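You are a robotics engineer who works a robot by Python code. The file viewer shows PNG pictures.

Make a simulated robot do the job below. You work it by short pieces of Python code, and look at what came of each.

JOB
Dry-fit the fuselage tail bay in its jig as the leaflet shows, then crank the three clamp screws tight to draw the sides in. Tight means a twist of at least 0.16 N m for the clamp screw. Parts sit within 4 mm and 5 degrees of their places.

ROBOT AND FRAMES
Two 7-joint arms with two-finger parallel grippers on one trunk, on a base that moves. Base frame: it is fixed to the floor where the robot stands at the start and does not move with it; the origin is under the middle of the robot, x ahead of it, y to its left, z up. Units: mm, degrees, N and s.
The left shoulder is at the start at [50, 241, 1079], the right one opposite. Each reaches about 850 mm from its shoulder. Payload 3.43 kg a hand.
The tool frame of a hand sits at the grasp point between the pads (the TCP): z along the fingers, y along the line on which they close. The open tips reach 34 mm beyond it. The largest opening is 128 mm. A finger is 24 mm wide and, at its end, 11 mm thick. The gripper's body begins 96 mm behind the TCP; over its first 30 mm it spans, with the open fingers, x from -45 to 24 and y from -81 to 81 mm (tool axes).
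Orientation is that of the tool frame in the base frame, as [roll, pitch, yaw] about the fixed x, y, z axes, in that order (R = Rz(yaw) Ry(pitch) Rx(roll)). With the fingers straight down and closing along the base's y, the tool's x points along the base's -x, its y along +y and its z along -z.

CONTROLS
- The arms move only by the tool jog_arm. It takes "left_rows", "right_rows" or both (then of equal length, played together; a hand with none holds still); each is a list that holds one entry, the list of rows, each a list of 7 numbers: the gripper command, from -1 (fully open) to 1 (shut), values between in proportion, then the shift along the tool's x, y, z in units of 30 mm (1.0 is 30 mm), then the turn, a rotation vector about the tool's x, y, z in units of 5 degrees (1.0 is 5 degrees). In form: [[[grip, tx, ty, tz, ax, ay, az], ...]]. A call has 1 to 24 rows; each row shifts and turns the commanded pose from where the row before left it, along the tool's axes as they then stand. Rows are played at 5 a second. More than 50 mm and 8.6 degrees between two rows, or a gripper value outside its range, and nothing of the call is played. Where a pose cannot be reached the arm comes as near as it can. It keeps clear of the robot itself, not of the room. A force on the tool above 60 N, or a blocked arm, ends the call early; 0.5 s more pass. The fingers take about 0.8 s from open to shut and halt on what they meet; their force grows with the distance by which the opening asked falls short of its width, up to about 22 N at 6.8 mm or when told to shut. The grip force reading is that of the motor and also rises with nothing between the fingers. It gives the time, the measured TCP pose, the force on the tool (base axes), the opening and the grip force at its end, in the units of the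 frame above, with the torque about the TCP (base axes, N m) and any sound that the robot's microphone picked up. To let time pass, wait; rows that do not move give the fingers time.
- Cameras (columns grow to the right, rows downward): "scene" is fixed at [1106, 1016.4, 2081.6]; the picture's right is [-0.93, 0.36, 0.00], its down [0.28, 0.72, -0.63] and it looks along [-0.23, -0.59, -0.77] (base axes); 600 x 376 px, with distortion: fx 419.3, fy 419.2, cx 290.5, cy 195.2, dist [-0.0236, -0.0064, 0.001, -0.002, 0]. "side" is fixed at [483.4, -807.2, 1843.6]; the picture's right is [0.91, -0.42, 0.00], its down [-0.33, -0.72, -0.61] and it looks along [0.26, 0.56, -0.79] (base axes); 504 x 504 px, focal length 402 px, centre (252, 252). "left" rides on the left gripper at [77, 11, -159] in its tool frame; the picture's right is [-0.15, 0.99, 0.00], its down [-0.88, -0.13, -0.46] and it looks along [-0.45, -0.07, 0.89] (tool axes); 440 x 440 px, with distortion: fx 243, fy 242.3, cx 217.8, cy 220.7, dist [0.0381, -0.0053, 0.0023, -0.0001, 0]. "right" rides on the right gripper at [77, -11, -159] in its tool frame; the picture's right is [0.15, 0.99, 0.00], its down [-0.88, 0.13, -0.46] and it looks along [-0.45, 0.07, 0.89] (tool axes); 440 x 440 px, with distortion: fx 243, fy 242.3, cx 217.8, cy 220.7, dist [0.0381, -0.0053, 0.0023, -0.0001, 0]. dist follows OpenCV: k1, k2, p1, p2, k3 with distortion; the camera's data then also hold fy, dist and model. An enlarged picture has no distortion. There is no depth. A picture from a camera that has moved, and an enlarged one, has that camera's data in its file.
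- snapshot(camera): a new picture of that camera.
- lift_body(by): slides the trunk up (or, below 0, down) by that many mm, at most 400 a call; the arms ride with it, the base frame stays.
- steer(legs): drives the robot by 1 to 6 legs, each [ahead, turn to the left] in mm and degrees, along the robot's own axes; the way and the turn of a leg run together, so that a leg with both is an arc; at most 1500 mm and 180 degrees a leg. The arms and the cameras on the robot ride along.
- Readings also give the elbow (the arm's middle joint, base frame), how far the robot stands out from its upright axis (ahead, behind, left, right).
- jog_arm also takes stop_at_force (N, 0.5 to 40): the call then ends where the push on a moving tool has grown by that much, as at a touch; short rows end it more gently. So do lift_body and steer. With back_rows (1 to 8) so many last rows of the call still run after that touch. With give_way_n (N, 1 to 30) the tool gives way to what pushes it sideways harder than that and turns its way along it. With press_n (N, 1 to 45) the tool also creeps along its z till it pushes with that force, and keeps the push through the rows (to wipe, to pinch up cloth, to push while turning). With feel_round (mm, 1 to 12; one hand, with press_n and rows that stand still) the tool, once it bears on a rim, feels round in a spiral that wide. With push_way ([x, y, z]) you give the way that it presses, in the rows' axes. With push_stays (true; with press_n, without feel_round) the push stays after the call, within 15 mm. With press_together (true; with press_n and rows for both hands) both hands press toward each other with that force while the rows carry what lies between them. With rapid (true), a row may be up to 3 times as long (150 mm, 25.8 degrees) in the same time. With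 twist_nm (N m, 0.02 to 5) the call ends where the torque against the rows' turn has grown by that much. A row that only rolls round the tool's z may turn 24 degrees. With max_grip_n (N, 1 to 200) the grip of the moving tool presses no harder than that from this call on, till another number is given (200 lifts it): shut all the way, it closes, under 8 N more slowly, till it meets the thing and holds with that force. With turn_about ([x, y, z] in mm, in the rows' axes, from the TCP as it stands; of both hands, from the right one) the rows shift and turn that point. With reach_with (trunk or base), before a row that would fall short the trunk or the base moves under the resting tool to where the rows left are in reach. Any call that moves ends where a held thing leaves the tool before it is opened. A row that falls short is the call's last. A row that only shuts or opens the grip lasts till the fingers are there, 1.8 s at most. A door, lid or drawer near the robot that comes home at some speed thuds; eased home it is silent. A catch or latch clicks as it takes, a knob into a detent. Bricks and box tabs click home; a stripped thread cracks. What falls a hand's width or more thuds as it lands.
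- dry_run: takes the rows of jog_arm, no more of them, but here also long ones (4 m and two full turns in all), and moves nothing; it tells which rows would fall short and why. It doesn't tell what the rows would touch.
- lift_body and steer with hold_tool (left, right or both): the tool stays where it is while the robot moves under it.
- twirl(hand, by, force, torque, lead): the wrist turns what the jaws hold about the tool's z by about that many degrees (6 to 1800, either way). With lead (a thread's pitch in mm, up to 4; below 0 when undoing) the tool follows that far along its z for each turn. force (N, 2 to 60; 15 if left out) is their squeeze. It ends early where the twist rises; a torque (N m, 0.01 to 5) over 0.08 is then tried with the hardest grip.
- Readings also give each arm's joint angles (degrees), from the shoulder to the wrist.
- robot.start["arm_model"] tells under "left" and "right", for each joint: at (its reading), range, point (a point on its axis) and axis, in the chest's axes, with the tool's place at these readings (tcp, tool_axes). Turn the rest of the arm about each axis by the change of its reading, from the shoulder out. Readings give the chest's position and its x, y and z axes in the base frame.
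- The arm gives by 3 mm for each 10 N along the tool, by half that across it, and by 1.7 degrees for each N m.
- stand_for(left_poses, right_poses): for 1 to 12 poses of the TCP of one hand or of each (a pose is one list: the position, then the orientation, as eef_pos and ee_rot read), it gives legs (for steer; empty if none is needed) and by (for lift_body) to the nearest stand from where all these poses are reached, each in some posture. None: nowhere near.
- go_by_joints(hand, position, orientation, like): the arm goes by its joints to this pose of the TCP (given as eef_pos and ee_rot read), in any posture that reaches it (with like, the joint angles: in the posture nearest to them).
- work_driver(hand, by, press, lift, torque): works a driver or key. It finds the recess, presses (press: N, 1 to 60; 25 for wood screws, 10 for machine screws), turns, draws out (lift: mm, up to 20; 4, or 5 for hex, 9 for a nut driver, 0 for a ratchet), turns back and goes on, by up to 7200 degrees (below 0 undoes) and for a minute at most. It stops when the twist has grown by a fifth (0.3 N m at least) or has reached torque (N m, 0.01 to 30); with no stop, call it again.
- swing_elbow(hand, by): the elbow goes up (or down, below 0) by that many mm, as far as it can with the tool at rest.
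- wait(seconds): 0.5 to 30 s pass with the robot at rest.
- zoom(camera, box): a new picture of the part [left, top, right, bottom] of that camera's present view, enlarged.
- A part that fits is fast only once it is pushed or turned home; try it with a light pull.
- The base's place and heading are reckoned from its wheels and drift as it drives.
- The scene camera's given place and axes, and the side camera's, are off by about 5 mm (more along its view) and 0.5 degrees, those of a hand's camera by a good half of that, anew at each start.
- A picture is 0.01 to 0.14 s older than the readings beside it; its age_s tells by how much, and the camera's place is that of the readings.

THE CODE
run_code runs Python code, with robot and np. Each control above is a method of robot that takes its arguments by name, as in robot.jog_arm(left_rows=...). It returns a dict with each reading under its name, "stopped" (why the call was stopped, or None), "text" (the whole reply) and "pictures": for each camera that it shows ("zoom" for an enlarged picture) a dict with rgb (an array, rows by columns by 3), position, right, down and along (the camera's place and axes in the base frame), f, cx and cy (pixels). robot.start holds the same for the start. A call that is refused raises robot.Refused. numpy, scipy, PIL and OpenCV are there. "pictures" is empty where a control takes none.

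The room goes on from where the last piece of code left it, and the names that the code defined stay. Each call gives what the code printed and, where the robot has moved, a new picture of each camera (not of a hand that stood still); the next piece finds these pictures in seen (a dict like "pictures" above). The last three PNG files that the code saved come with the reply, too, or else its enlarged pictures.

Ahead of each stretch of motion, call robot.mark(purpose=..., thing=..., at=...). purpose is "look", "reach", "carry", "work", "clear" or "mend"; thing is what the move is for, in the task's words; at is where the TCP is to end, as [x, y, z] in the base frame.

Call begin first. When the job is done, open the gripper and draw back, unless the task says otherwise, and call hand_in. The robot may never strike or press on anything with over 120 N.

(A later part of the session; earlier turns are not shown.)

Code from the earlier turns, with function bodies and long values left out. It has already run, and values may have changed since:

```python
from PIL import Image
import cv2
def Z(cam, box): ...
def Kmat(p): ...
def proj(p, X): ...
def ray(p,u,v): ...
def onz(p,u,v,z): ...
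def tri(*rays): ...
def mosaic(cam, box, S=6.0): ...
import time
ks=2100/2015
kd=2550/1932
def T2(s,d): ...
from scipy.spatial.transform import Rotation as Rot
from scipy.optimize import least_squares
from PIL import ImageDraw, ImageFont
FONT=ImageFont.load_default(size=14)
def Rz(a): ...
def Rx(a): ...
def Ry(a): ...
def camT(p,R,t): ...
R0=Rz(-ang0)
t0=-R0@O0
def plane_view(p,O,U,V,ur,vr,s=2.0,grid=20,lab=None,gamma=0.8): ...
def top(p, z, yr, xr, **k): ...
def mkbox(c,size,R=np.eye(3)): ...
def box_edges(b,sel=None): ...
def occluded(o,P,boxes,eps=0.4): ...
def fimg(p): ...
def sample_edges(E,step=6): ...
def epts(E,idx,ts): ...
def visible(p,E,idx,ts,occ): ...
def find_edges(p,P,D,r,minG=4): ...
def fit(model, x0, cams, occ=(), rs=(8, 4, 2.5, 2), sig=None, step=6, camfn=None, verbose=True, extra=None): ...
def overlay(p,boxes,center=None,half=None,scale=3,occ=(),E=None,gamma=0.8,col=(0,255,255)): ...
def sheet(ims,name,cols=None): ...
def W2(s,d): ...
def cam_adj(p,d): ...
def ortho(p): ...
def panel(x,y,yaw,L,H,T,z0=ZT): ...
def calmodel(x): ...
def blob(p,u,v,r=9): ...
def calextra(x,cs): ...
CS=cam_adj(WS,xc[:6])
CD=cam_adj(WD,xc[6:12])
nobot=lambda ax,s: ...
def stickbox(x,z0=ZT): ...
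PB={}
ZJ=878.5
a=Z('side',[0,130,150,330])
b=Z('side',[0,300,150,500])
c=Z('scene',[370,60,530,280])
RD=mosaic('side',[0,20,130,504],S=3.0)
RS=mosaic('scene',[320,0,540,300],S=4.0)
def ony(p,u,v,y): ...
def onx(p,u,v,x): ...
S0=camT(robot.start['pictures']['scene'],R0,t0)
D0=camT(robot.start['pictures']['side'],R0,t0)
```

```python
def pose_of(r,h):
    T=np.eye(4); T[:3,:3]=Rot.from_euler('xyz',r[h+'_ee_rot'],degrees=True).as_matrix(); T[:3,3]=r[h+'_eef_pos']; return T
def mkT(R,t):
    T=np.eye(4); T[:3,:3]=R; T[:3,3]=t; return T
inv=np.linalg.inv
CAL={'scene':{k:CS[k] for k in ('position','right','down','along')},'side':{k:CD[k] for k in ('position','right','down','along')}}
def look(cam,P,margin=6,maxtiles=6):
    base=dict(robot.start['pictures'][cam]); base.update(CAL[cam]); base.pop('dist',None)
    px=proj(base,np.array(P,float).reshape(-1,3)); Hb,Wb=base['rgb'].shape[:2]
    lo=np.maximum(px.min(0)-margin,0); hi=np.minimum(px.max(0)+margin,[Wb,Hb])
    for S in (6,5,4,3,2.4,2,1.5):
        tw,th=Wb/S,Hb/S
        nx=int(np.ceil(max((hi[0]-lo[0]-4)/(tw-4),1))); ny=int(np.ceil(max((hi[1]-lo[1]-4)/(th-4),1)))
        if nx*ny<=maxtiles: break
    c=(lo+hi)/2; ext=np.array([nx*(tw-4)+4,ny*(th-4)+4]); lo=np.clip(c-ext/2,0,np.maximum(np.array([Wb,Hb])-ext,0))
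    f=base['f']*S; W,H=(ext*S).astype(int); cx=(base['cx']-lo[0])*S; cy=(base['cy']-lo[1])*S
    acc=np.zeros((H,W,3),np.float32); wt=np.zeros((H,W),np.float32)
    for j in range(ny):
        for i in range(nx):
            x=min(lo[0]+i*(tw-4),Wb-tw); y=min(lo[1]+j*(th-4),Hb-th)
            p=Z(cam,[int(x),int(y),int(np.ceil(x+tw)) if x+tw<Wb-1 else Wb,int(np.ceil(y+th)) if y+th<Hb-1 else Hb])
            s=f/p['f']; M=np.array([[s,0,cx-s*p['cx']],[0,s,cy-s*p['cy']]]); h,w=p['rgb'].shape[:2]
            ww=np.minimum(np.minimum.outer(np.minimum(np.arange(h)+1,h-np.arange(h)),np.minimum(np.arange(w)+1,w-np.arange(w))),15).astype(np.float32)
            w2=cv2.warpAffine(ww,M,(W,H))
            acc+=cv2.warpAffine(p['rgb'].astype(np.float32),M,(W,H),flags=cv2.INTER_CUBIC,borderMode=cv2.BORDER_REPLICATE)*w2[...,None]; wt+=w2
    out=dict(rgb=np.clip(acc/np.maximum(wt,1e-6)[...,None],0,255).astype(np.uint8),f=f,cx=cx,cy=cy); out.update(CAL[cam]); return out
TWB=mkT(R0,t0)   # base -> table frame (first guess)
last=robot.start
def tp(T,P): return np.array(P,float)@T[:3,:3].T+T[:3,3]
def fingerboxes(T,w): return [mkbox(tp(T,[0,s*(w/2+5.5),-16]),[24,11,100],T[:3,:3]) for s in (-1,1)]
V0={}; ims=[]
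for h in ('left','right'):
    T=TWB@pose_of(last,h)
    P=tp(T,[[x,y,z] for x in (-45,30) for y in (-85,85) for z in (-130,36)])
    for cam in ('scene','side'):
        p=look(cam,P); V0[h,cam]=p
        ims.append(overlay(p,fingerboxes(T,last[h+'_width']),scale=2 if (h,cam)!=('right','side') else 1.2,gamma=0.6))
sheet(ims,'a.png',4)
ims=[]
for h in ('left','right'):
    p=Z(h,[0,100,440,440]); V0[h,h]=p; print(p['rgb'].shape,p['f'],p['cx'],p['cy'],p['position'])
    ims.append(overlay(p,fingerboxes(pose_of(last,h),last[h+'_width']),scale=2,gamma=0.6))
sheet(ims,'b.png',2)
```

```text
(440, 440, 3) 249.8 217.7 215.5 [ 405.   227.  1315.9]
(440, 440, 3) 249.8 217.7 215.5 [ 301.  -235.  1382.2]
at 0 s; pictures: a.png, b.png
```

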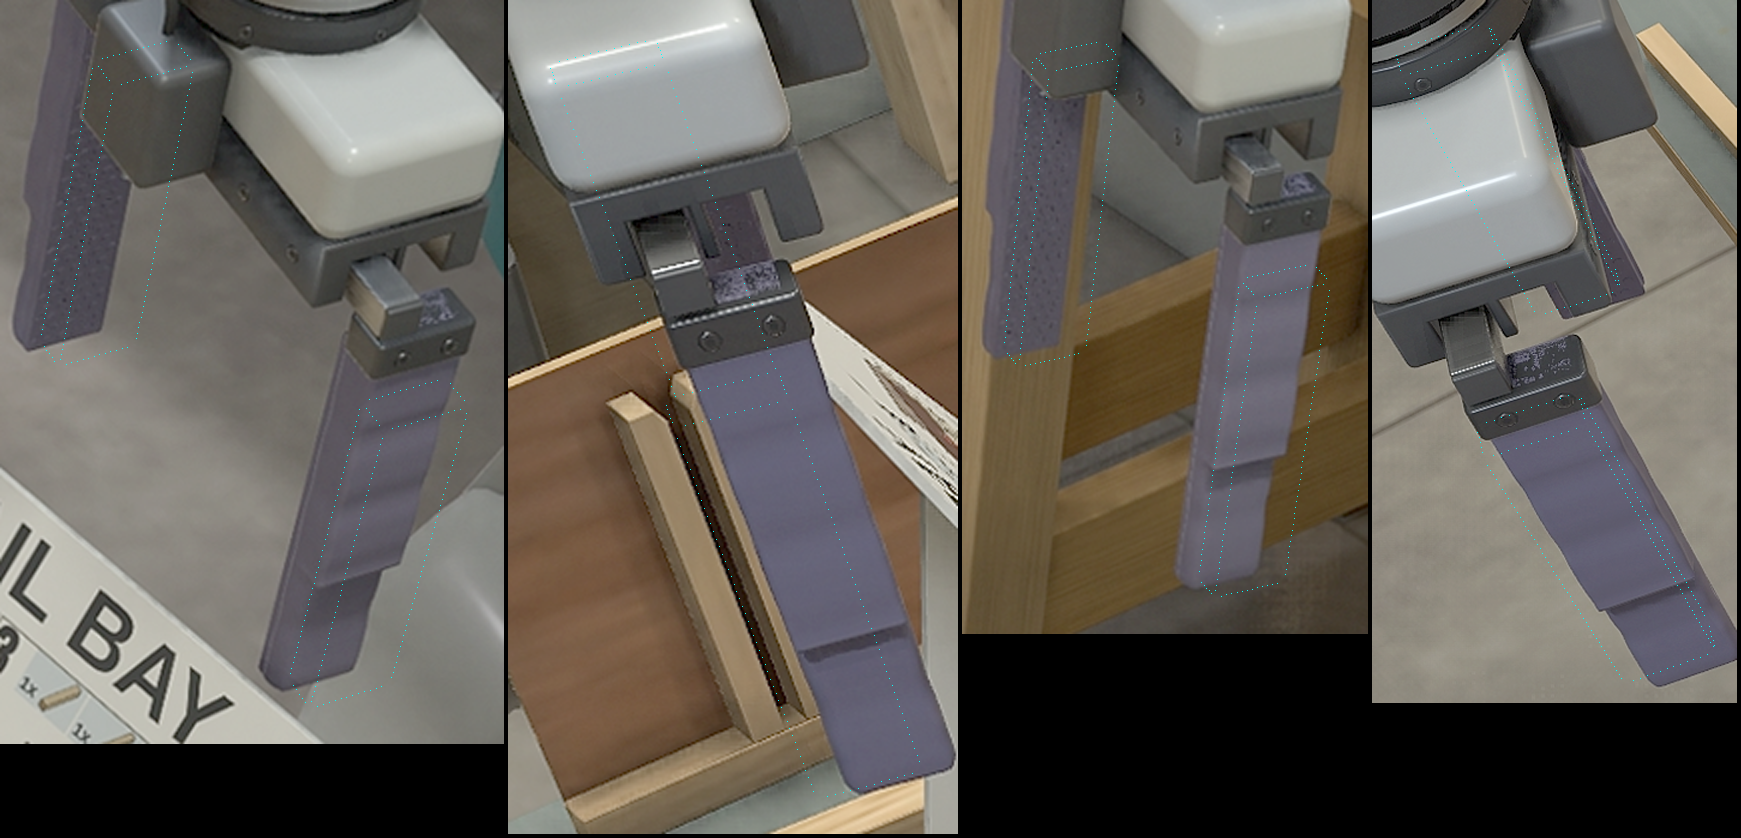

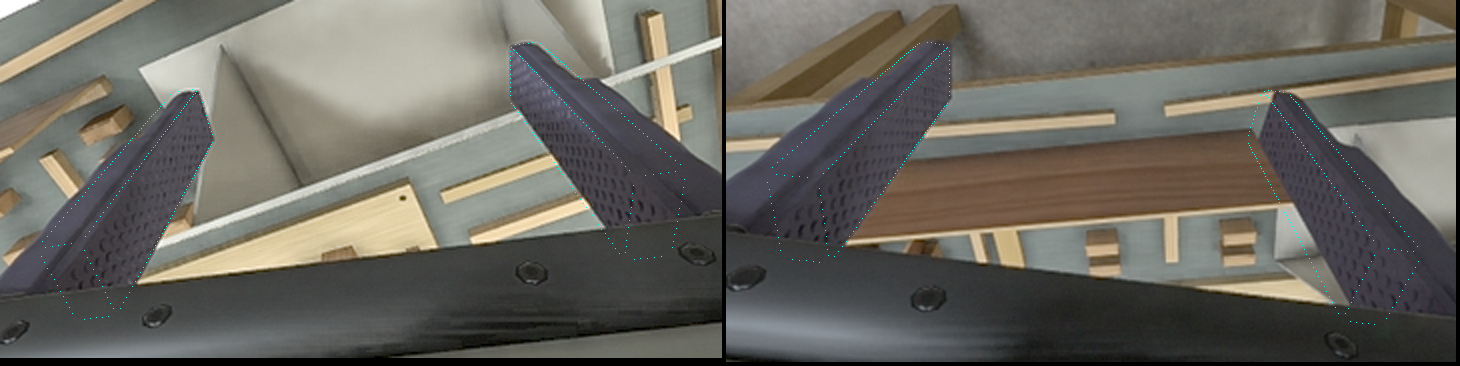

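```python
def finger_edges(T,w,th=9.5,zb=-70,zt=34,hw=12):
    E=[];B=[]
    R=T[:3,:3]; ex,ey,ez=R.T
    for s in (-1,1):
        y=s*w/2
        for sx in (-1,1):
            E.append((tp(T,[sx*hw,y,zb]),tp(T,[sx*hw,y,zt-2]),-s*ey,sx*ex))
        E.append((tp(T,[-hw+2,y,zt]),tp(T,[hw-2,y,zt]),-s*ey,ez))
        E.append((tp(T,[-hw+3,y+s*th,zt]),tp(T,[hw-3,y+s*th,zt]),s*ey,ez))
        B.append(mkbox(tp(T,[0,y+s*5.5,-30]),[23,10.5,126],R))
    B.append(mkbox(tp(T,[0,0,-130]),[48,116,68],R)); B.append(mkbox(tp(T,[-33,0,-125]),[24,36,50],R)); B.append(mkbox(tp(T,[0,0,-210]),[80,80,110],R))
    return E,B
def dT(x): return mkT(Rot.from_rotvec(np.radians(x[3:6])).as_matrix(),x[:3])
TW1=mkT(R0,t0+R0@[8,0,1])
res={}
ims=[]
for h in ('left','right'):
    T0=TW1@pose_of(last,h)
    def mdl(x):
        T=T0.copy(); T[:3,3]+=x[:3]; T[:3,:3]=Rot.from_rotvec(np.radians(x[3:6])).as_matrix()@T[:3,:3]
        return finger_edges(T,last[h+'_width']+x[6],th=x[7],hw=x[8])
    x=fit(mdl,[0,0,0,0,0,0,0,9.5,12],[V0[h,'scene'],V0[h,'side']],rs=(10,6,4,2.5,2),sig=[10,10,10,.3,.3,.3,2,2,.5],step=2); print(h,np.round(x,2).tolist())
    E,B=mdl(x)
    for cam in ('scene','side'): ims.append(overlay(V0[h,cam],B,E=E,scale=2.4 if (h,cam)!=('right','side') else 1.4,gamma=0.6))
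sheet(ims,'a.png',4)
```

```text
n [146, 36] med|res| 0.06 inl 0.98
left [-2.91, -5.75, 3.03, -0.04, 0.02, 1.74, -3.15, 14.27, 11.97]
n [105, 90] med|res| 0.15 inl 0.98
right [-2.78, -4.69, -2.77, -0.41, 0.22, -0.35, 6.16, 9.5, 12.75]
at 0 s; pictures: a.png
```

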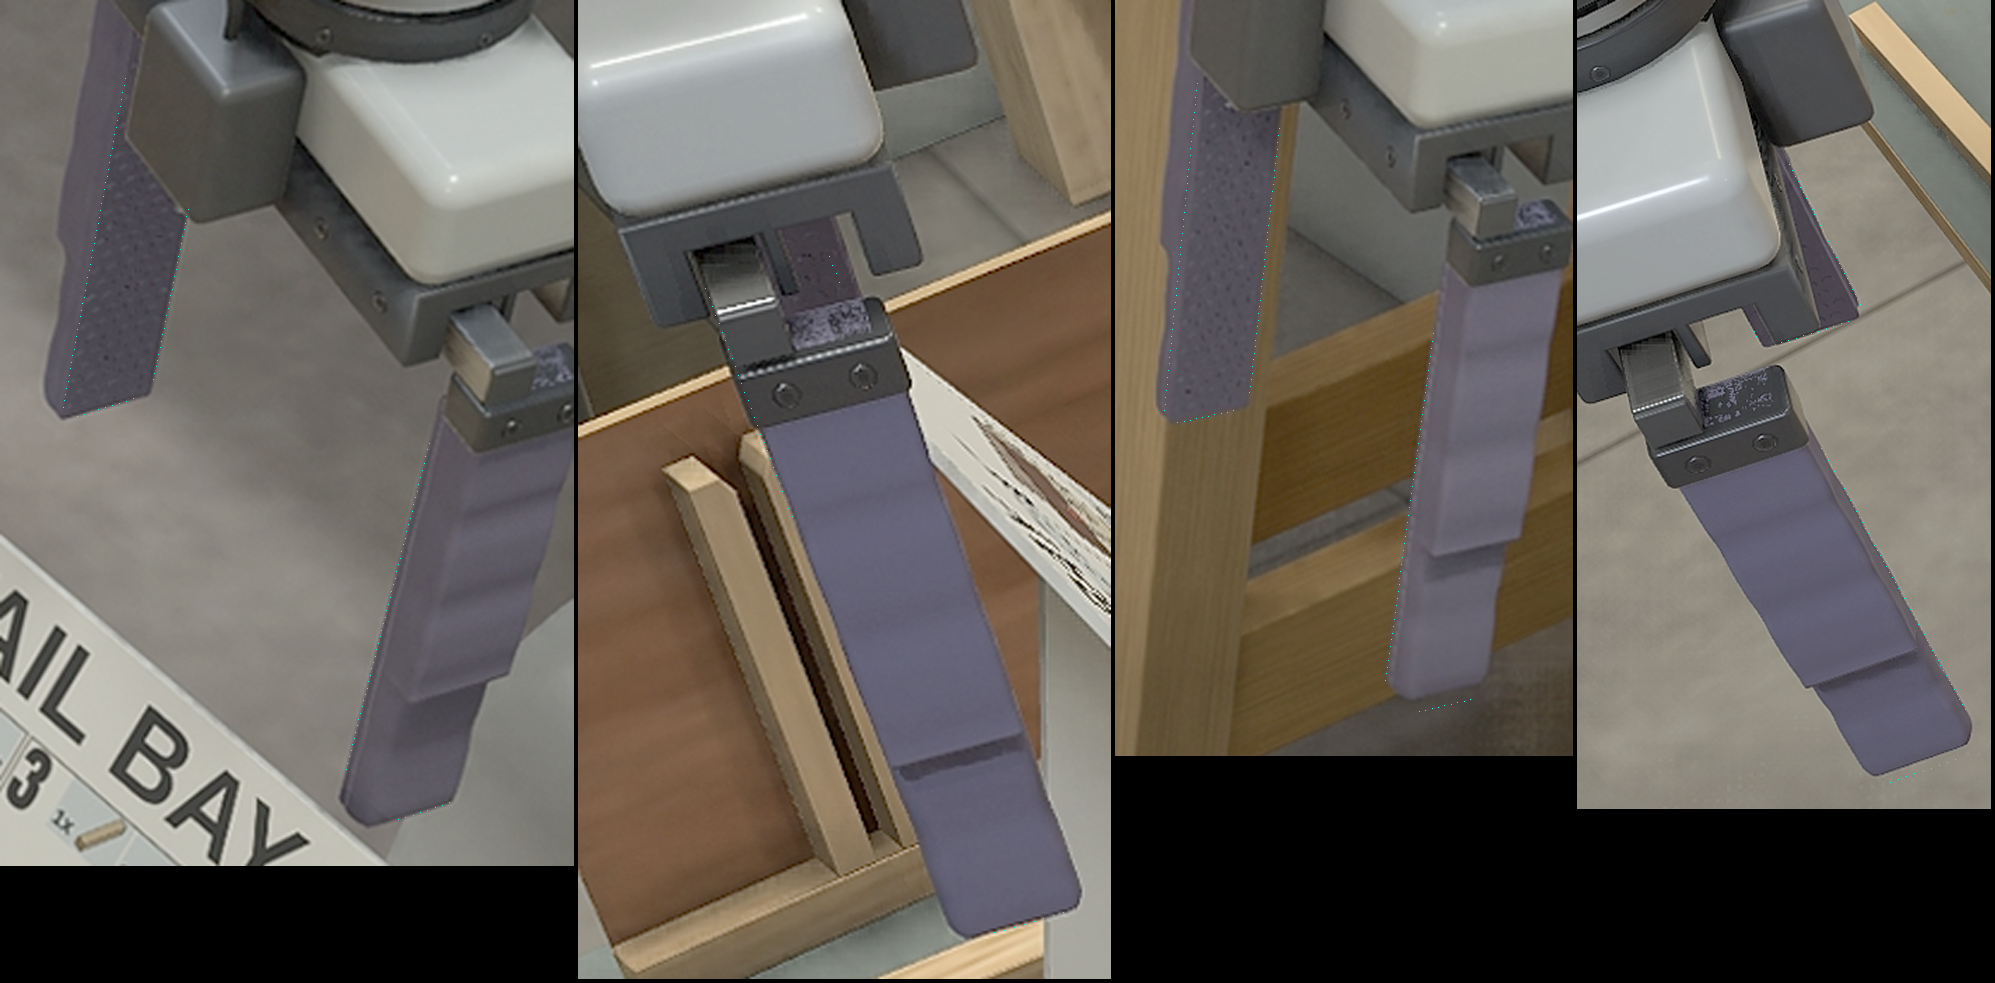

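```python
# recover crop offsets of the last sheet
offs={}; xo=0
xs={'left':[-2.91,-5.75,3.03,-0.04,0.02,1.74,-3.15,14.27,11.97],'right':[-2.78,-4.69,-2.77,-0.41,0.22,-0.35,6.16,9.5,12.75]}
for i,(h,cam) in enumerate([('left','scene'),('left','side'),('right','scene'),('right','side')]):
    T0=TW1@pose_of(last,h); E,B=mdl(np.array(xs[h])); idx,ts=sample_edges(E,2.0); P,_=epts(E,idx,ts)
    lo=np.maximum(proj(V0[h,cam],P).min(0)-20,0).astype(int); sc=2.4 if i<3 else 1.4
    offs[h,cam]=(lo,sc,xo); xo+=ims[i].shape[1]+4
print(offs)
def feat(name,sx,sy,w,g):
    t,ts,zs,a,b,c,hx,hy,z0,z1=g
    return dict(ti=(sx*11.5,sy*w/2,34),to=(sx*11.5,sy*(w/2+t),34),st=(sx*12,sy*(w/2+ts),zs),sc=(sx*a,sy*(w/2+b),c),h0=(sx*hx,sy*hy,z0),h1=(sx*hx,sy*hy,z1))[name]
picks={('left','scene'):[('ti',-1,-1,62,417),('ti',1,-1,152,394),('ti',-1,1,341,800),('to',-1,1,366,826),('to',1,1,453,801),('st',-1,1,413,701),('st',1,1,508,676),('sc',-1,1,511,427),('sc',1,1,567,412),('h1',-1,1,408,367),('h0',-1,1,419,311)],
('left','side'):[('sc',1,-1,787,395),('sc',-1,-1,863,376),('st',1,-1,893,764),('st',-1,-1,1023,735),('to',1,-1,958,938),('to',-1,-1,1080,908),('h0',1,-1,621,229),('h1',1,-1,656,325),('h0',-1,-1,888,162),('h1',-1,-1,922,262)],
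('right','scene'):[('ti',-1,-1,1173,424),('ti',1,-1,1246,408),('ti',-1,1,1388,678),('to',-1,1,1410,699),('to',1,1,1485,682),('st',-1,1,1434,556),('st',1,1,1520,538),('sc',-1,1,1499,261),('sc',1,1,1547,249),('h1',-1,1,1414,211),('h0',-1,1,1419,150)],
('right','side'):[('sc',1,-1,1698,464),('sc',-1,-1,1765,442),('st',1,-1,1806,687),('st',-1,-1,1916,652),('to',1,-1,1872,777),('to',-1,-1,1973,741),('ti',1,1,1768,346),('ti',-1,1,1860,315),('h0',-1,-1,1778,281),('h1',1,-1,1591,404)]}
def rs_(x):
    out=[]
    for (h,cam),L_ in picks.items():
        d=x[:6] if h=='left' else x[6:12]
        T=TW1@pose_of(last,h); T[:3,3]+=d[:3]; T[:3,:3]=Rot.from_rotvec(np.radians(d[3:6])).as_matrix()@T[:3,:3]
        lo,sc,xo=offs[h,cam]
        for n,sx,sy,u,v in L_:
            q=(np.array([u-xo,v])+0.5)/sc-0.5+lo
            out+=list(proj(V0[h,cam],tp(T,feat(n,sx,sy,128+x[22],x[12:22])))[0]-q)
    return np.array(out)
s=least_squares(rs_,np.r_[np.zeros(12),9,15,5,7,17,-88,22,55,-113,-96,0],loss='soft_l1')
np.set_printoptions(precision=2); print(s.x[:6],s.x[6:12],s.x[12:],sep='\n'); print(np.round(s.fun,1))
```

```text
{('left', 'scene'): (array([156, 221]), 2.4, 0), ('left', 'side'): (array([162, 355]), 2.4, 578), ('right', 'scene'): (array([191,  96]), 2.4, 1115), ('right', 'side'): (array([315, 293]), 1.4, 1577)}
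[-2.37 -5.37  1.53 -0.06  0.25  0.23]
[-2.6  -4.81 -0.33  0.08 -0.21  0.  ]
[  10.45   16.07  -10.54    6.48   17.55  -89.22   21.91   64.69 -114.2   -96.33    1.  ]
[ 0.2  0.7 -0.8 -0.2 -0.5 -1.6 -1.   1.1  1.1 -0.3 -0.5  1.1  1.  -0.9 -0.1  0.8 -0.3  0.2 -0.5  0.1  1.7 -4.3 -0.3 -1.2 -0.2 -1.2 -1.1  1.3 -0.3 -1.3  0.
  0.9 -0.1 -0.6  2.5  1.5  2.6 -0.2  0.   3.3 -1.2 -0.2 -1.5  0.2  0.   0.  -1.1  0.4 -2.6  0.6 -0.5  0.1 -0.   0.3 -0.2 -0.1 -0.2  0.4 -0.2  1.2 -0.9 -0.1
  0.8 -4.1 -0.4  0.3 -0.4  0.3 -0.2  1.   1.3 -1.8 -0.5  0.  -0.  -0.1 -2.2 -0.6 -1.4  0.2  4.3 -4.3 -0.9  0.9]
at 0 s; pictures: none, as the robot has not moved
```

```python
G0=dict(t=10.0,ts=16.0,zs=-10.5,hx=21.9,hy=64.7,z0=-114.2,z1=-96.3,hw=12.,dw=0.5,bx=13.5,by=17.5,bz=-83.,zt=34.)
def grip_model(T,w,g,fingers=True):
    R=T[:3,:3]; ex,ey,ez=R.T; E=[];B=[]
    def e(a,b,n1,n2): E.append((tp(T,a),tp(T,b),n1,n2))
    hw=g['hw']
    for s in (-1,1):
        y=s*(w/2+g['dw'])
        for sx in (-1,1):
            if fingers:
                e([sx*hw,y,-78],[sx*hw,y,30],-s*ey,sx*ex)
                e([sx*hw,y+s*g['t'],16],[sx*hw,y+s*g['t'],30],s*ey,s*ey)
                e([sx*hw,y+s*g['ts'],-76],[sx*hw,y+s*g['ts'],-14],s*ey,s*ey)
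            e([sx*g['hx'],s*22,g['z1']],[sx*g['hx'],s*(g['hy']-1),g['z1']],sx*ex,ez)
            e([sx*g['hx'],s*g['hy'],g['z0']+1],[sx*g['hx'],s*g['hy'],g['z1']-1],sx*ex,s*ey)
        e([-g['hx']+1,s*g['hy'],g['z0']],[g['hx']-1,s*g['hy'],g['z0']],s*ey,s*ey)
        if fingers:
            e([-hw+2,y,g['zt']],[hw-2,y,g['zt']],-s*ey,ez)
            e([-hw+3,y+s*g['t'],g['zt']-1],[hw-3,y+s*g['t'],g['zt']-1],s*ey,ez)
            e([-hw+1,y+s*g['ts'],g['zs']],[hw-1,y+s*g['ts'],g['zs']],s*ey,ez)
        e([-hw+1,y+s*g['by'],g['bz']],[hw-1,y+s*g['by'],g['bz']],s*ey,s*ey)
        B.append(mkbox(tp(T,[0,y+s*4.5,10]),[22.5,8,44],R)); B.append(mkbox(tp(T,[0,y+s*7.5,-53]),[22.5,14,84],R))
    B.append(mkbox(tp(T,[0,0,-105]),[42,127,17],R)); B.append(mkbox(tp(T,[0,0,-128]),[44,124,27],R)); B.append(mkbox(tp(T,[-33,0,-122]),[26,34,48],R)); B.append(mkbox(tp(T,[0,0,-205]),[76,76,125],R))
    return E,B
keys=[k for k in G0 if k not in('bx','zt')]
def Tadj(T0,d):
    T=T0.copy(); T[:3,3]+=d[:3]; T[:3,:3]=Rot.from_rotvec(np.radians(d[3:6])).as_matrix()@T[:3,:3]; return T
G=dict(G0); ims=[]; D0_={'left':s.x[:6].copy(),'right':s.x[6:12].copy()}; gs=[]
for h in ('left','right'):
    T0=Tadj(TW1@pose_of(last,h),D0_[h])
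    def mdl(x):
        g=dict(G0); g.update(zip(keys,x[6:])); return grip_model(Tadj(T0,x),128,g)
    x=fit(mdl,np.r_[np.zeros(6),[G0[k] for k in keys]],[V0[h,'scene'],V0[h,'side']],rs=(3,2.5,2),sig=[1,1,1,.2,.2,.2]+[0.5]*len(keys),step=1.5); print(h,D0_[h]+x[:6],dict(zip(keys,np.round(x[6:],1).tolist()))); gs.append(x[6:])
    E,B=mdl(x)
    for cam in ('scene','side'): ims.append(overlay(V0[h,cam],B,E=E,scale=2 if (h,cam)!=('right','side') else 1.2,gamma=0.6))
G.update(zip(keys,np.mean(gs,0)))
sheet(ims,'a.png',4)
```

```text
n [372, 219] med|res| 0.23 inl 0.88
left [-2.96 -4.99  2.41  0.01  0.06  0.86] {'t': 12.7, 'ts': 14.3, 'zs': -7.7, 'hx': 23.1, 'hy': 62.6, 'z0': -112.5, 'z1': -93.8, 'hw': 12.7, 'dw': -0.2, 'by': 17.0, 'bz': -82.2}
n [401, 311] med|res| 0.17 inl 0.87
right [-3.17 -5.02 -1.19 -0.04  0.05  0.1 ] {'t': 9.8, 'ts': 14.4, 'zs': -10.8, 'hx': 22.6, 'hy': 64.6, 'z0': -116.3, 'z1': -96.9, 'hw': 12.3, 'dw': 1.2, 'by': 16.0, 'bz': -84.4}
at 0 s; pictures: none, as the robot has not moved
```

View /workdir/runs/start0/a.png

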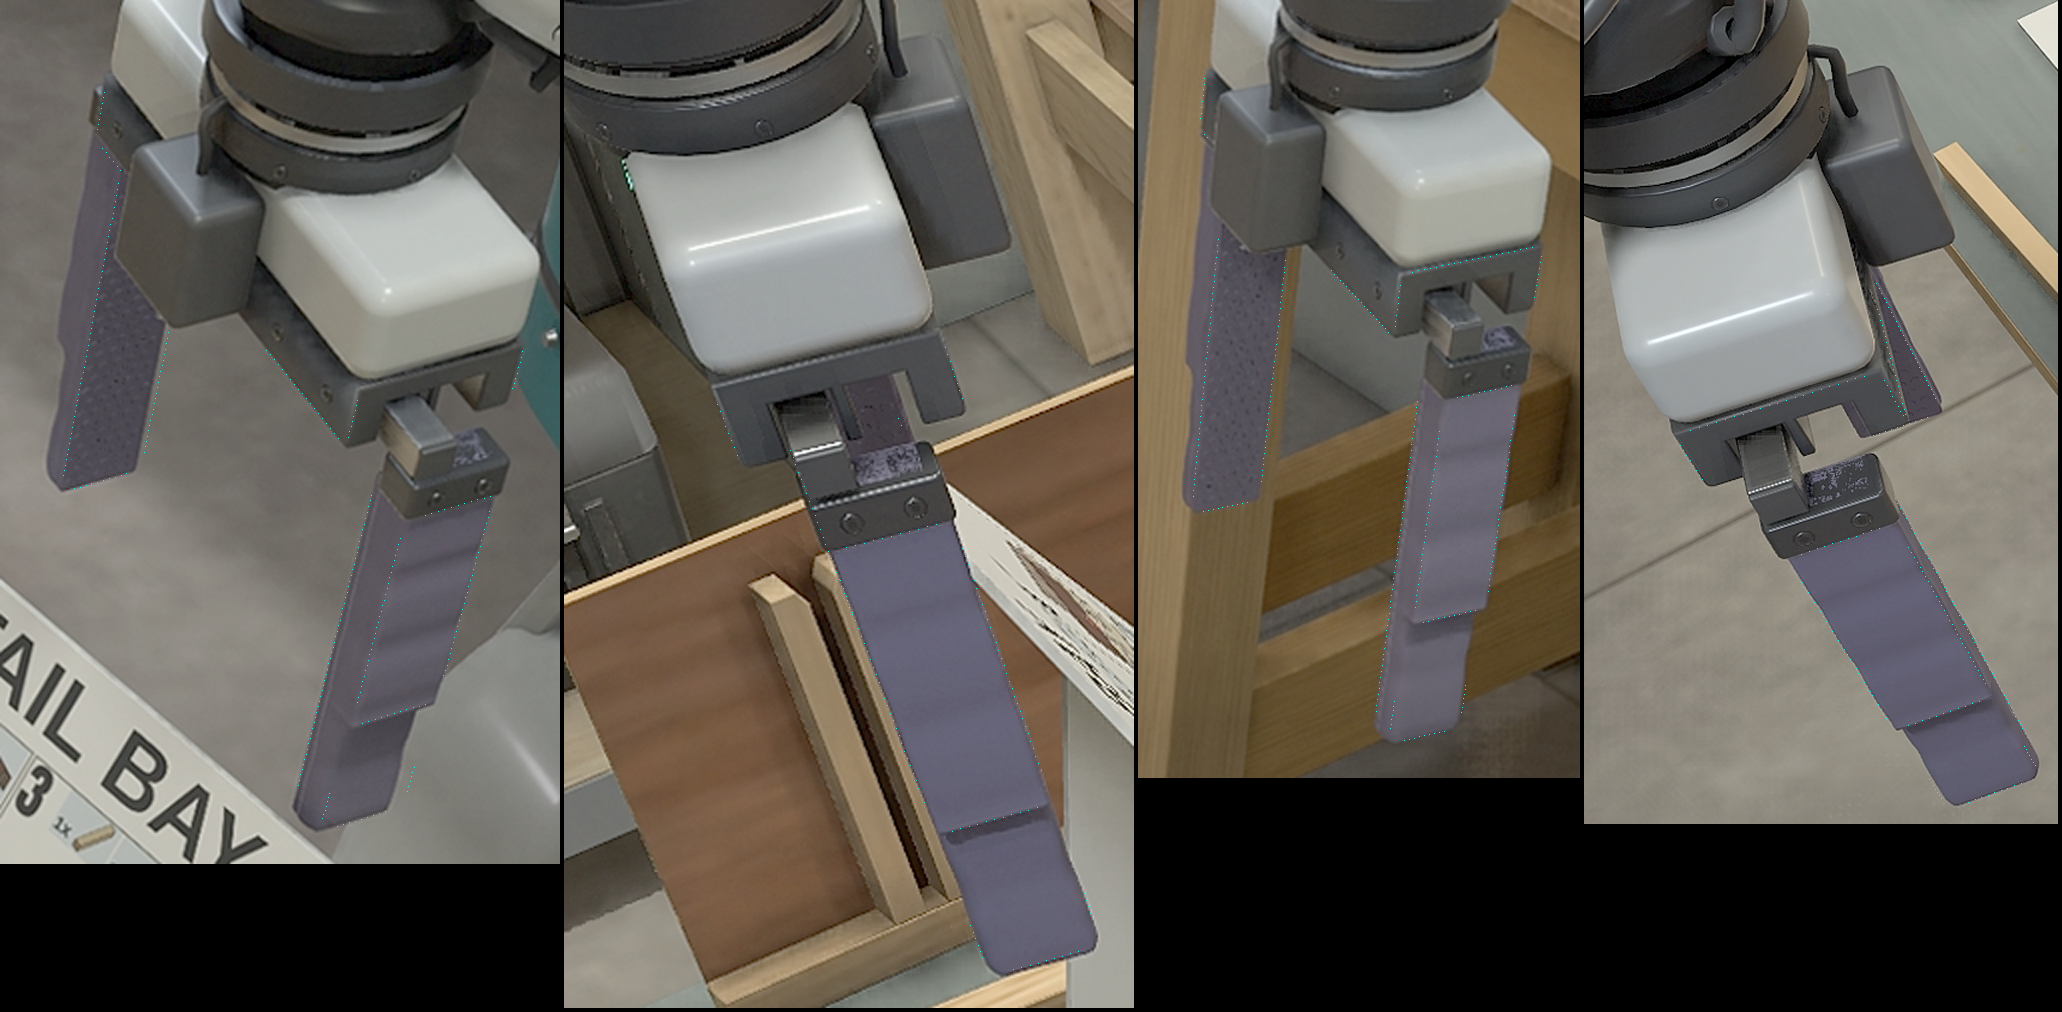

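```python
def handlook(h,box=(0,0,440,300),S=3):
    t=440/S; x0,y0,x1,y1=box
    nx=int(np.ceil(max((x1-x0-6)/(t-6),1))); ny=int(np.ceil(max((y1-y0-6)/(t-6),1)))
    f=243.*S; W=int((x1-x0)*S); H=int((y1-y0)*S); cx=(217.8-x0)*S; cy=(220.7-y0)*S
    acc=np.zeros((H,W,3),np.float32); wt=np.zeros((H,W),np.float32)
    for y in np.linspace(y0,max(y1-t,y0),ny):
        for x in np.linspace(x0,max(x1-t,x0),nx):
            p=Z(h,[int(x),int(y),min(int(x+t),440),min(int(y+t),440)])
            s=f/p['f']; M=np.array([[s,0,cx-s*p['cx']],[0,s,cy-s*p['cy']]]); hh,w=p['rgb'].shape[:2]
            ww=np.minimum(np.minimum.outer(np.minimum(np.arange(hh)+1,hh-np.arange(hh)),np.minimum(np.arange(w)+1,w-np.arange(w))),10).astype(np.float32)
            w2=cv2.warpAffine(ww,M,(W,H))
            acc+=cv2.warpAffine(p['rgb'].astype(np.float32),M,(W,H),flags=cv2.INTER_CUBIC,borderMode=cv2.BORDER_REPLICATE)*w2[...,None]; wt+=w2
    out=dict(rgb=np.clip(acc/np.maximum(wt,1e-6)[...,None],0,255).astype(np.uint8),f=f,cx=cx,cy=cy)
    out.update({k:p[k] for k in ('position','right','down','along')}); return ortho(out)
HL={h:handlook(h) for h in ('left','right')}
HC0={}
for h in HL:
    Ti=inv(pose_of(last,h)); q=camT(HL[h],Ti[:3,:3],Ti[:3,3]); HC0[h]={k:q[k] for k in ('position','right','down','along')}; print(h,HC0[h]); fimg(HL[h])
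def sidemodel(T):  # T: origin at the plate's bottom middle, x to the inner side, y along
    R=T[:3,:3]
    return [mkbox(tp(T,[0,0,75]),[4,480,150],R),mkbox(tp(T,[8,0,8]),[12,480,16],R)]
ZT=860.7
TA=mkT(Rz(0),[-381,-196.2,ZT]); TB=mkT(Rz(269.76),[-147.2,601.3,ZT])
TABLE=mkbox([-104.9,0,ZT-15.5],[720,1250,30]); JIG=mkbox([0,0,ZT+9],[319.5,549.6,18])
topsel=lambda ax,s: s.get(2,0)==1
leaf_occ=[mkbox([-258,287,995],[4,420,302],Ry(-29.6)),mkbox([-280,287,862],[195,420,3]),mkbox([-320,157,930],[90,4,140]),mkbox([-320,407,930],[90,4,140])]
envB=sidemodel(TA)+sidemodel(TB)+[PB[k] for k in ('S1','S2','C1','C2','C3','S5')]+[JIG]
envE=[e for b in envB for e in box_edges(b,nobot)]+box_edges(TABLE,topsel)
def hcam(h,T,d,img):
    q=dict(img); q.update(HC0[h]); q=cam_adj(q,d); return camT(q,T[:3,:3],T[:3,3])
TW2=TW1.copy(); TW2[:3,3]+=[-3,-5,0.3]
def TWBx(x): 
    return mkT(np.eye(3),np.r_[x[:3]]+[-500,100,0])@mkT(Rz(x[3]),[0,0,0])@mkT(np.eye(3),[500,-100,0])@TW2
def Th(x,h):
    i=4 if h=='left' else 10
    return Tadj(TWBx(x)@pose_of(last,h),x[i:i+6])
def gx(x):
    g=dict(G0); g.update(zip(keys,x[28:])); return g
def jm(x):
    E=list(envE);B=list(envB)
    for h in HL:
        e,b=grip_model(Th(x,h),128,gx(x)); E+=e; B+=b
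    return E,B
for k_ in V0: fimg(V0[k_])
def jc(x): return [V0['left','scene'],V0['left','side'],V0['right','scene'],V0['right','side'],hcam('left',Th(x,'left'),x[16:22],HL['left']),hcam('right',Th(x,'right'),x[22:28],HL['right'])]
x0=np.r_[np.zeros(28),[G[k] for k in keys]]
ims=[]
E,B=jm(x0)
for p in jc(x0)[4:]: ims.append(overlay(p,B,E=E,scale=1,occ=leaf_occ,gamma=0.7))
sheet(ims,'a.png',1)
```

```text
left {'position': array([  77.74,   11.34, -160.42]), 'right': array([-0.14,  0.99,  0.  ]), 'down': array([-0.88, -0.13, -0.46]), 'along': array([-0.45, -0.07,  0.89])}
right {'position': array([  78.33,   -9.51, -158.63]), 'right': array([0.15, 0.99, 0.  ]), 'down': array([-0.88,  0.13, -0.46]), 'along': array([-0.45,  0.06,  0.89])}
at 0 s; pictures: a.png
```

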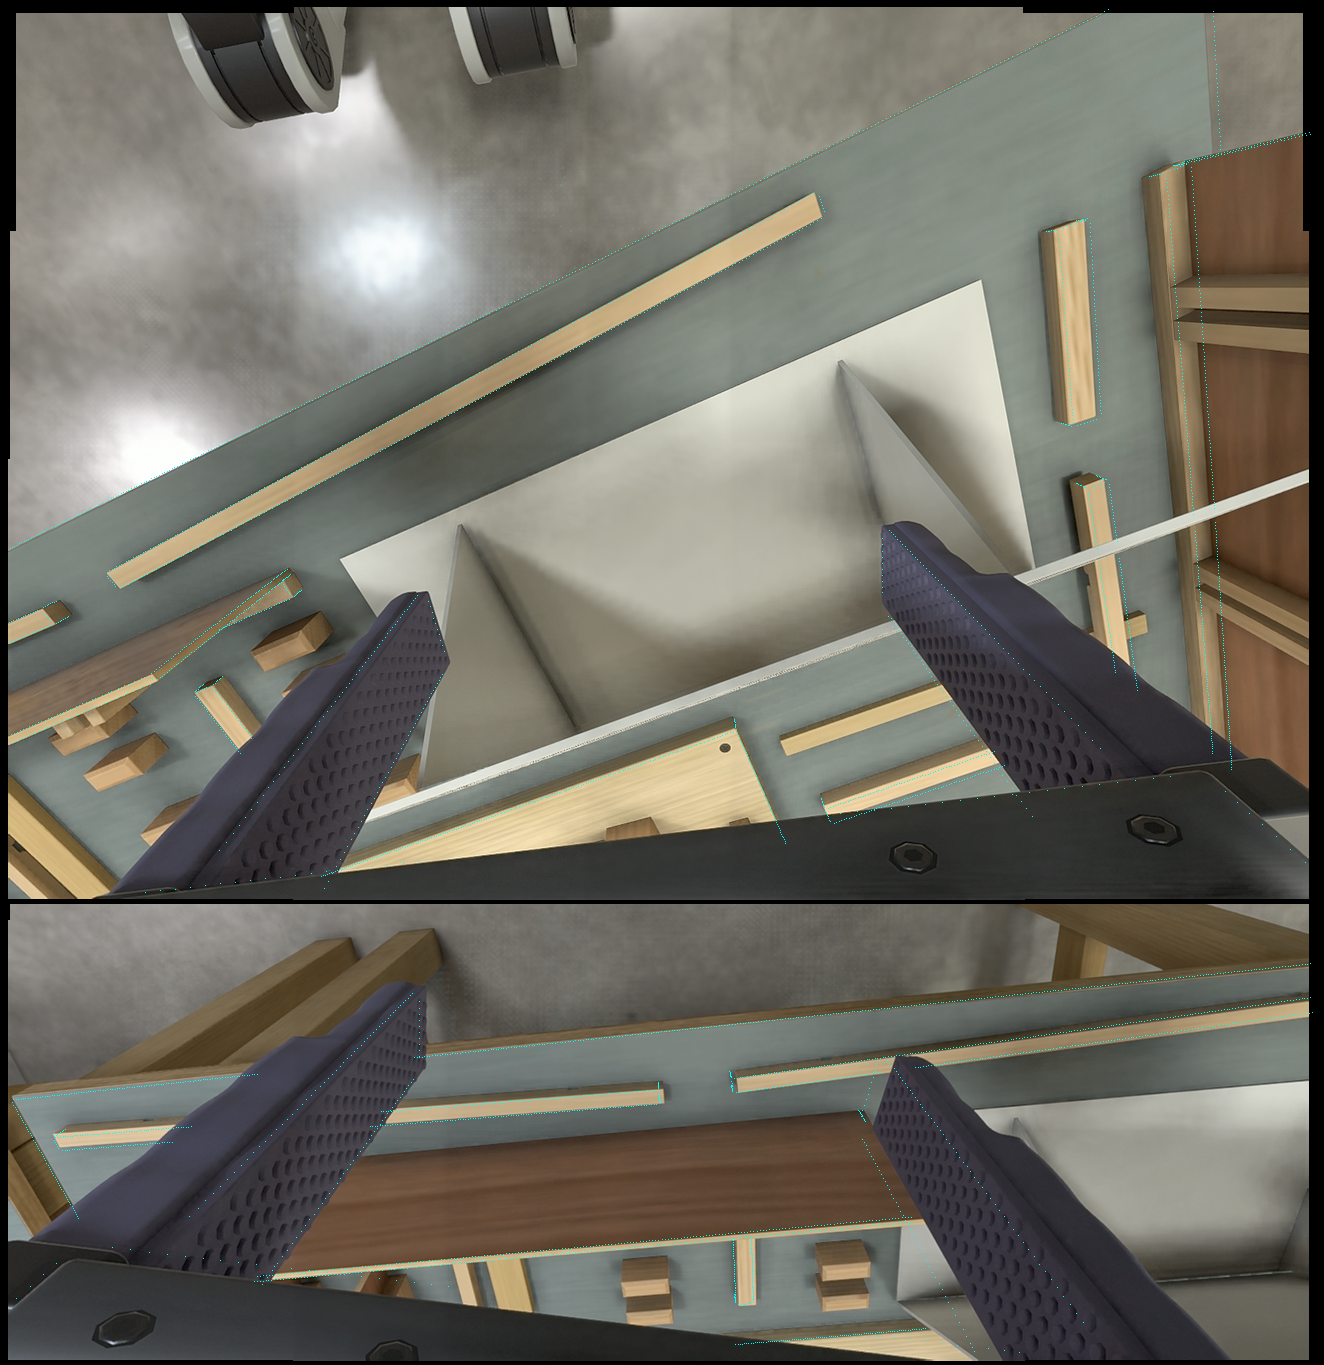

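```python
# point-based start for the hand cameras from the pad tip corners
hp={'left':[(1,-1,430,592),(-1,-1,450,661),(1,1,882,526),(-1,1,882,598)],'right':[(1,-1,425,990-904),(-1,-1,427,1066-904),(1,1,895,1058-904),(-1,1,873,1128-904)]}
E,B=jm(x0); idx,ts=sample_edges(E,2.0); P,_=epts(E,idx,ts)
for h,p,i in (('left',jc(x0)[4],16),('right',jc(x0)[5],22)):
    lo=np.maximum(proj(p,P).min(0)-20,0).astype(int); print(lo)
    def r_(d):
        q=hcam(h,np.eye(4),np.r_[d,0,0,0],HL[h])
        return np.concatenate([proj(q,[sx*12,sy*64.3,33.5])[0]-np.array([u,v])-lo for sx,sy,u,v in hp[h]])
    s_=least_squares(r_,np.zeros(3)); print(h,s_.x,s_.fun); x0[i:i+3]=s_.x
sig=[3,3,3,.5]+[.5,.5,.5,.12,.12,.12]*2+[2,2,2,.4,.4,.4]*2+[0.7]*len(keys)
sig=np.array(sig)*0.25
t=time.time()
xj=fit(jm,x0,None,occ=leaf_occ,camfn=jc,rs=(8,5,3,2),sig=sig,step=4); print(time.time()-t)
print(xj[:4],xj[4:10],xj[10:16],xj[16:22],xj[22:28],gx(xj),sep='\n')
ims=[]
E,B=jm(xj)
for p in jc(xj)[4:]: ims.append(overlay(p,B,E=E,scale=1,occ=leaf_occ,gamma=0.7))
sheet(ims,'a.png',1)
```

```text
[0 0]
left [ 0.53 -0.59 -2.06] [-0.95 -4.67  1.55 -0.01 -0.38 -1.53 -0.14  6.35]
[  0 443]
right [-1.72 -2.92  3.76] [ 1.59 -2.15 -0.81  4.39  0.69 -3.99 -1.63  1.99]
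n [140, 370, 207, 692, 1303, 1029] med|res| 0.20 inl 0.93
8.89664602279663
[ 0.37 -0.14  0.3  -0.05]
[ 0.03 -0.04  0.02 -0.02  0.05  0.15]
[-0.02  0.4  -1.84 -0.01 -0.11  0.09]
[ 1.27 -0.97 -2.9  -0.28 -0.13  0.19]
[-1.47 -2.61  2.83  0.18 -0.1  -0.21]
{'t': np.float64(10.469835396177563), 'ts': np.float64(15.725146665813725), 'zs': np.float64(-11.560714235566758), 'hx': np.float64(23.358706470868214), 'hy': np.float64(63.49046552356388), 'z0': np.float64(-117.44357467595991), 'z1': np.float64(-97.51157318056848), 'hw': np.float64(11.952542588133962), 'dw': np.float64(0.9019110907755373), 'bx': 13.5, 'by': np.float64(16.438393175263467), 'bz': np.float64(-84.45191937521622), 'zt': 34.0}
at 0 s; pictures: a.png
```

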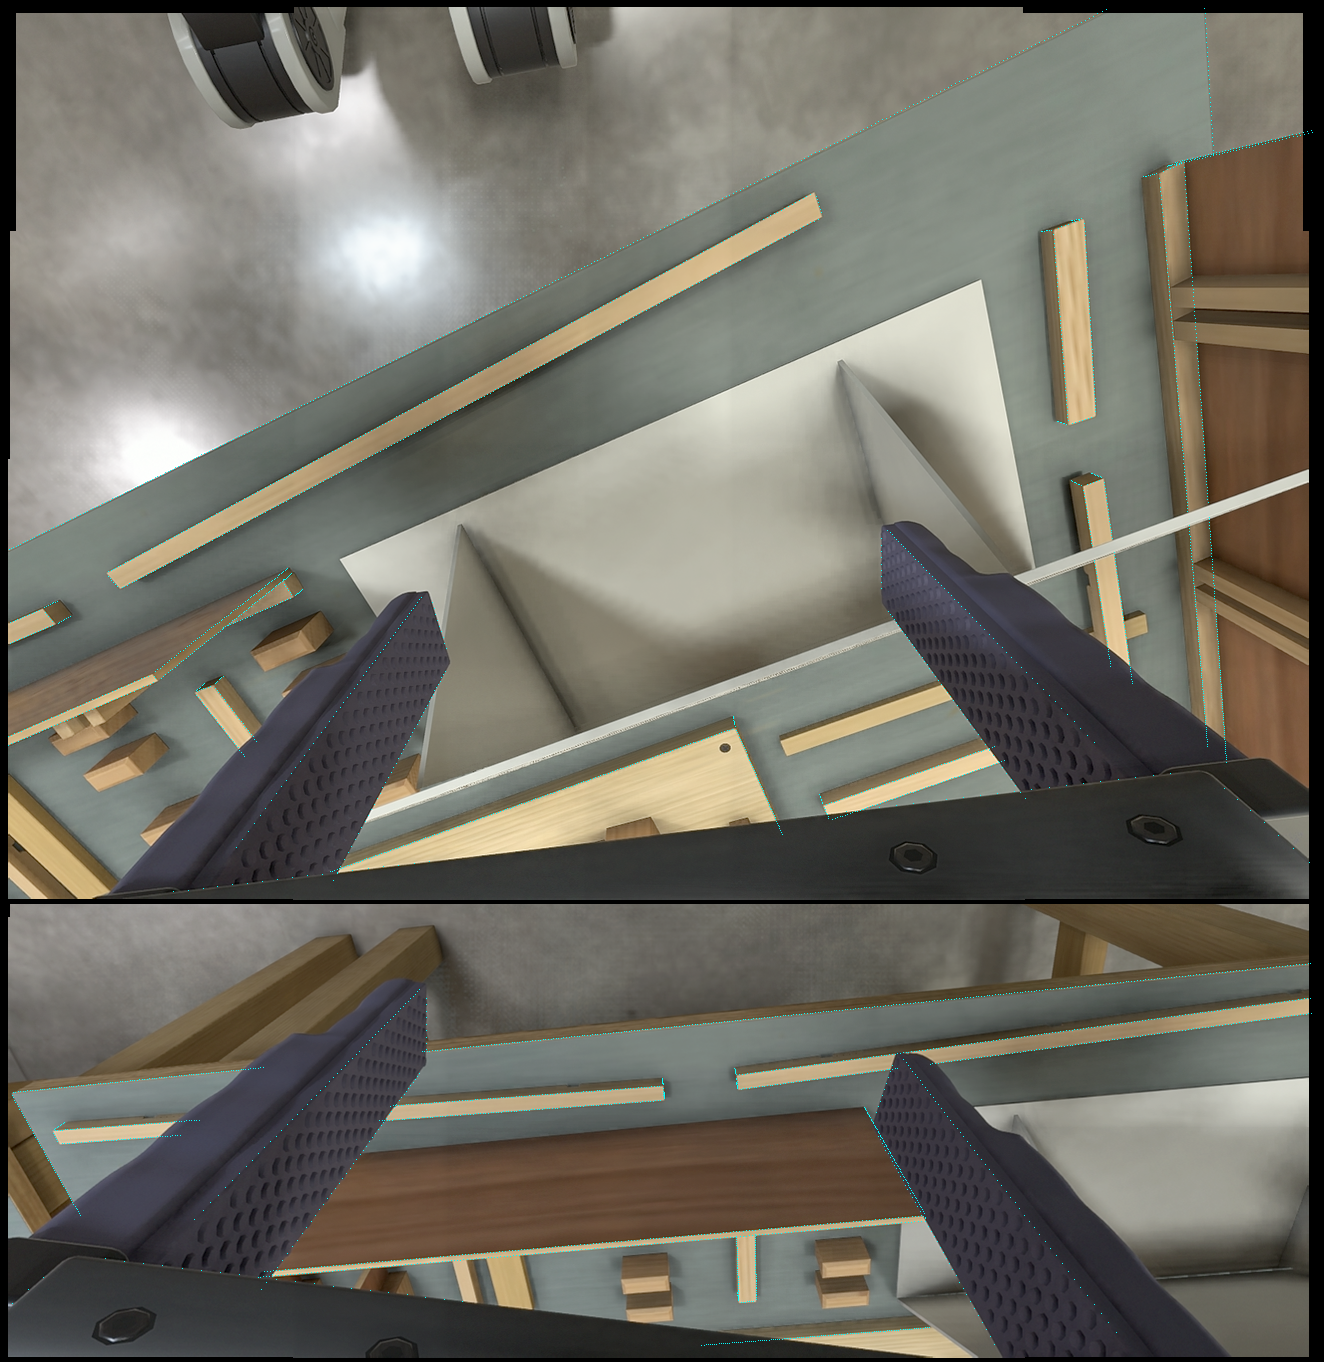

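```python
TWB=TWBx(xj); TWB[2,3]-=0.9
G=gx(xj); HCd={'left':xj[16:22].copy(),'right':xj[22:28].copy()}
ims=[]
for k in ('C1','C2','C3','C4'):
    c,h,R=PB[k]
    for p in (CS,CD):
        for s in (-1,1):
            I=plane_view(p,c+[0,0,h[2]],R[:,0],R[:,1],(s*h[0]-12,s*h[0]+12),(13,-13),s=10,grid=4,lab=8,gamma=0.7)
            ImageDraw.Draw(I).text((60,235),k+(' scene' if p is CS else ' side'),font=FONT,fill=(255,0,0)); ims.append(I)
sheet(ims,'a.png',8)
ims=[]
for y,hw in ((-380,69.4),(-460,99.4),(-540,84.4)):
    for p in (CS,CD):
        for s in (-1,1):
            I=plane_view(p,[-214.8,y,ZT+122],[1,0,0],[0,1,0],(s*hw-16,s*hw+16) ,(8,-8),s=14,grid=2,lab=8,gamma=0.7); ims.append(I)
sheet(ims,'b.png',4)
```

```text
at 0 s; pictures: a.png, b.png
```

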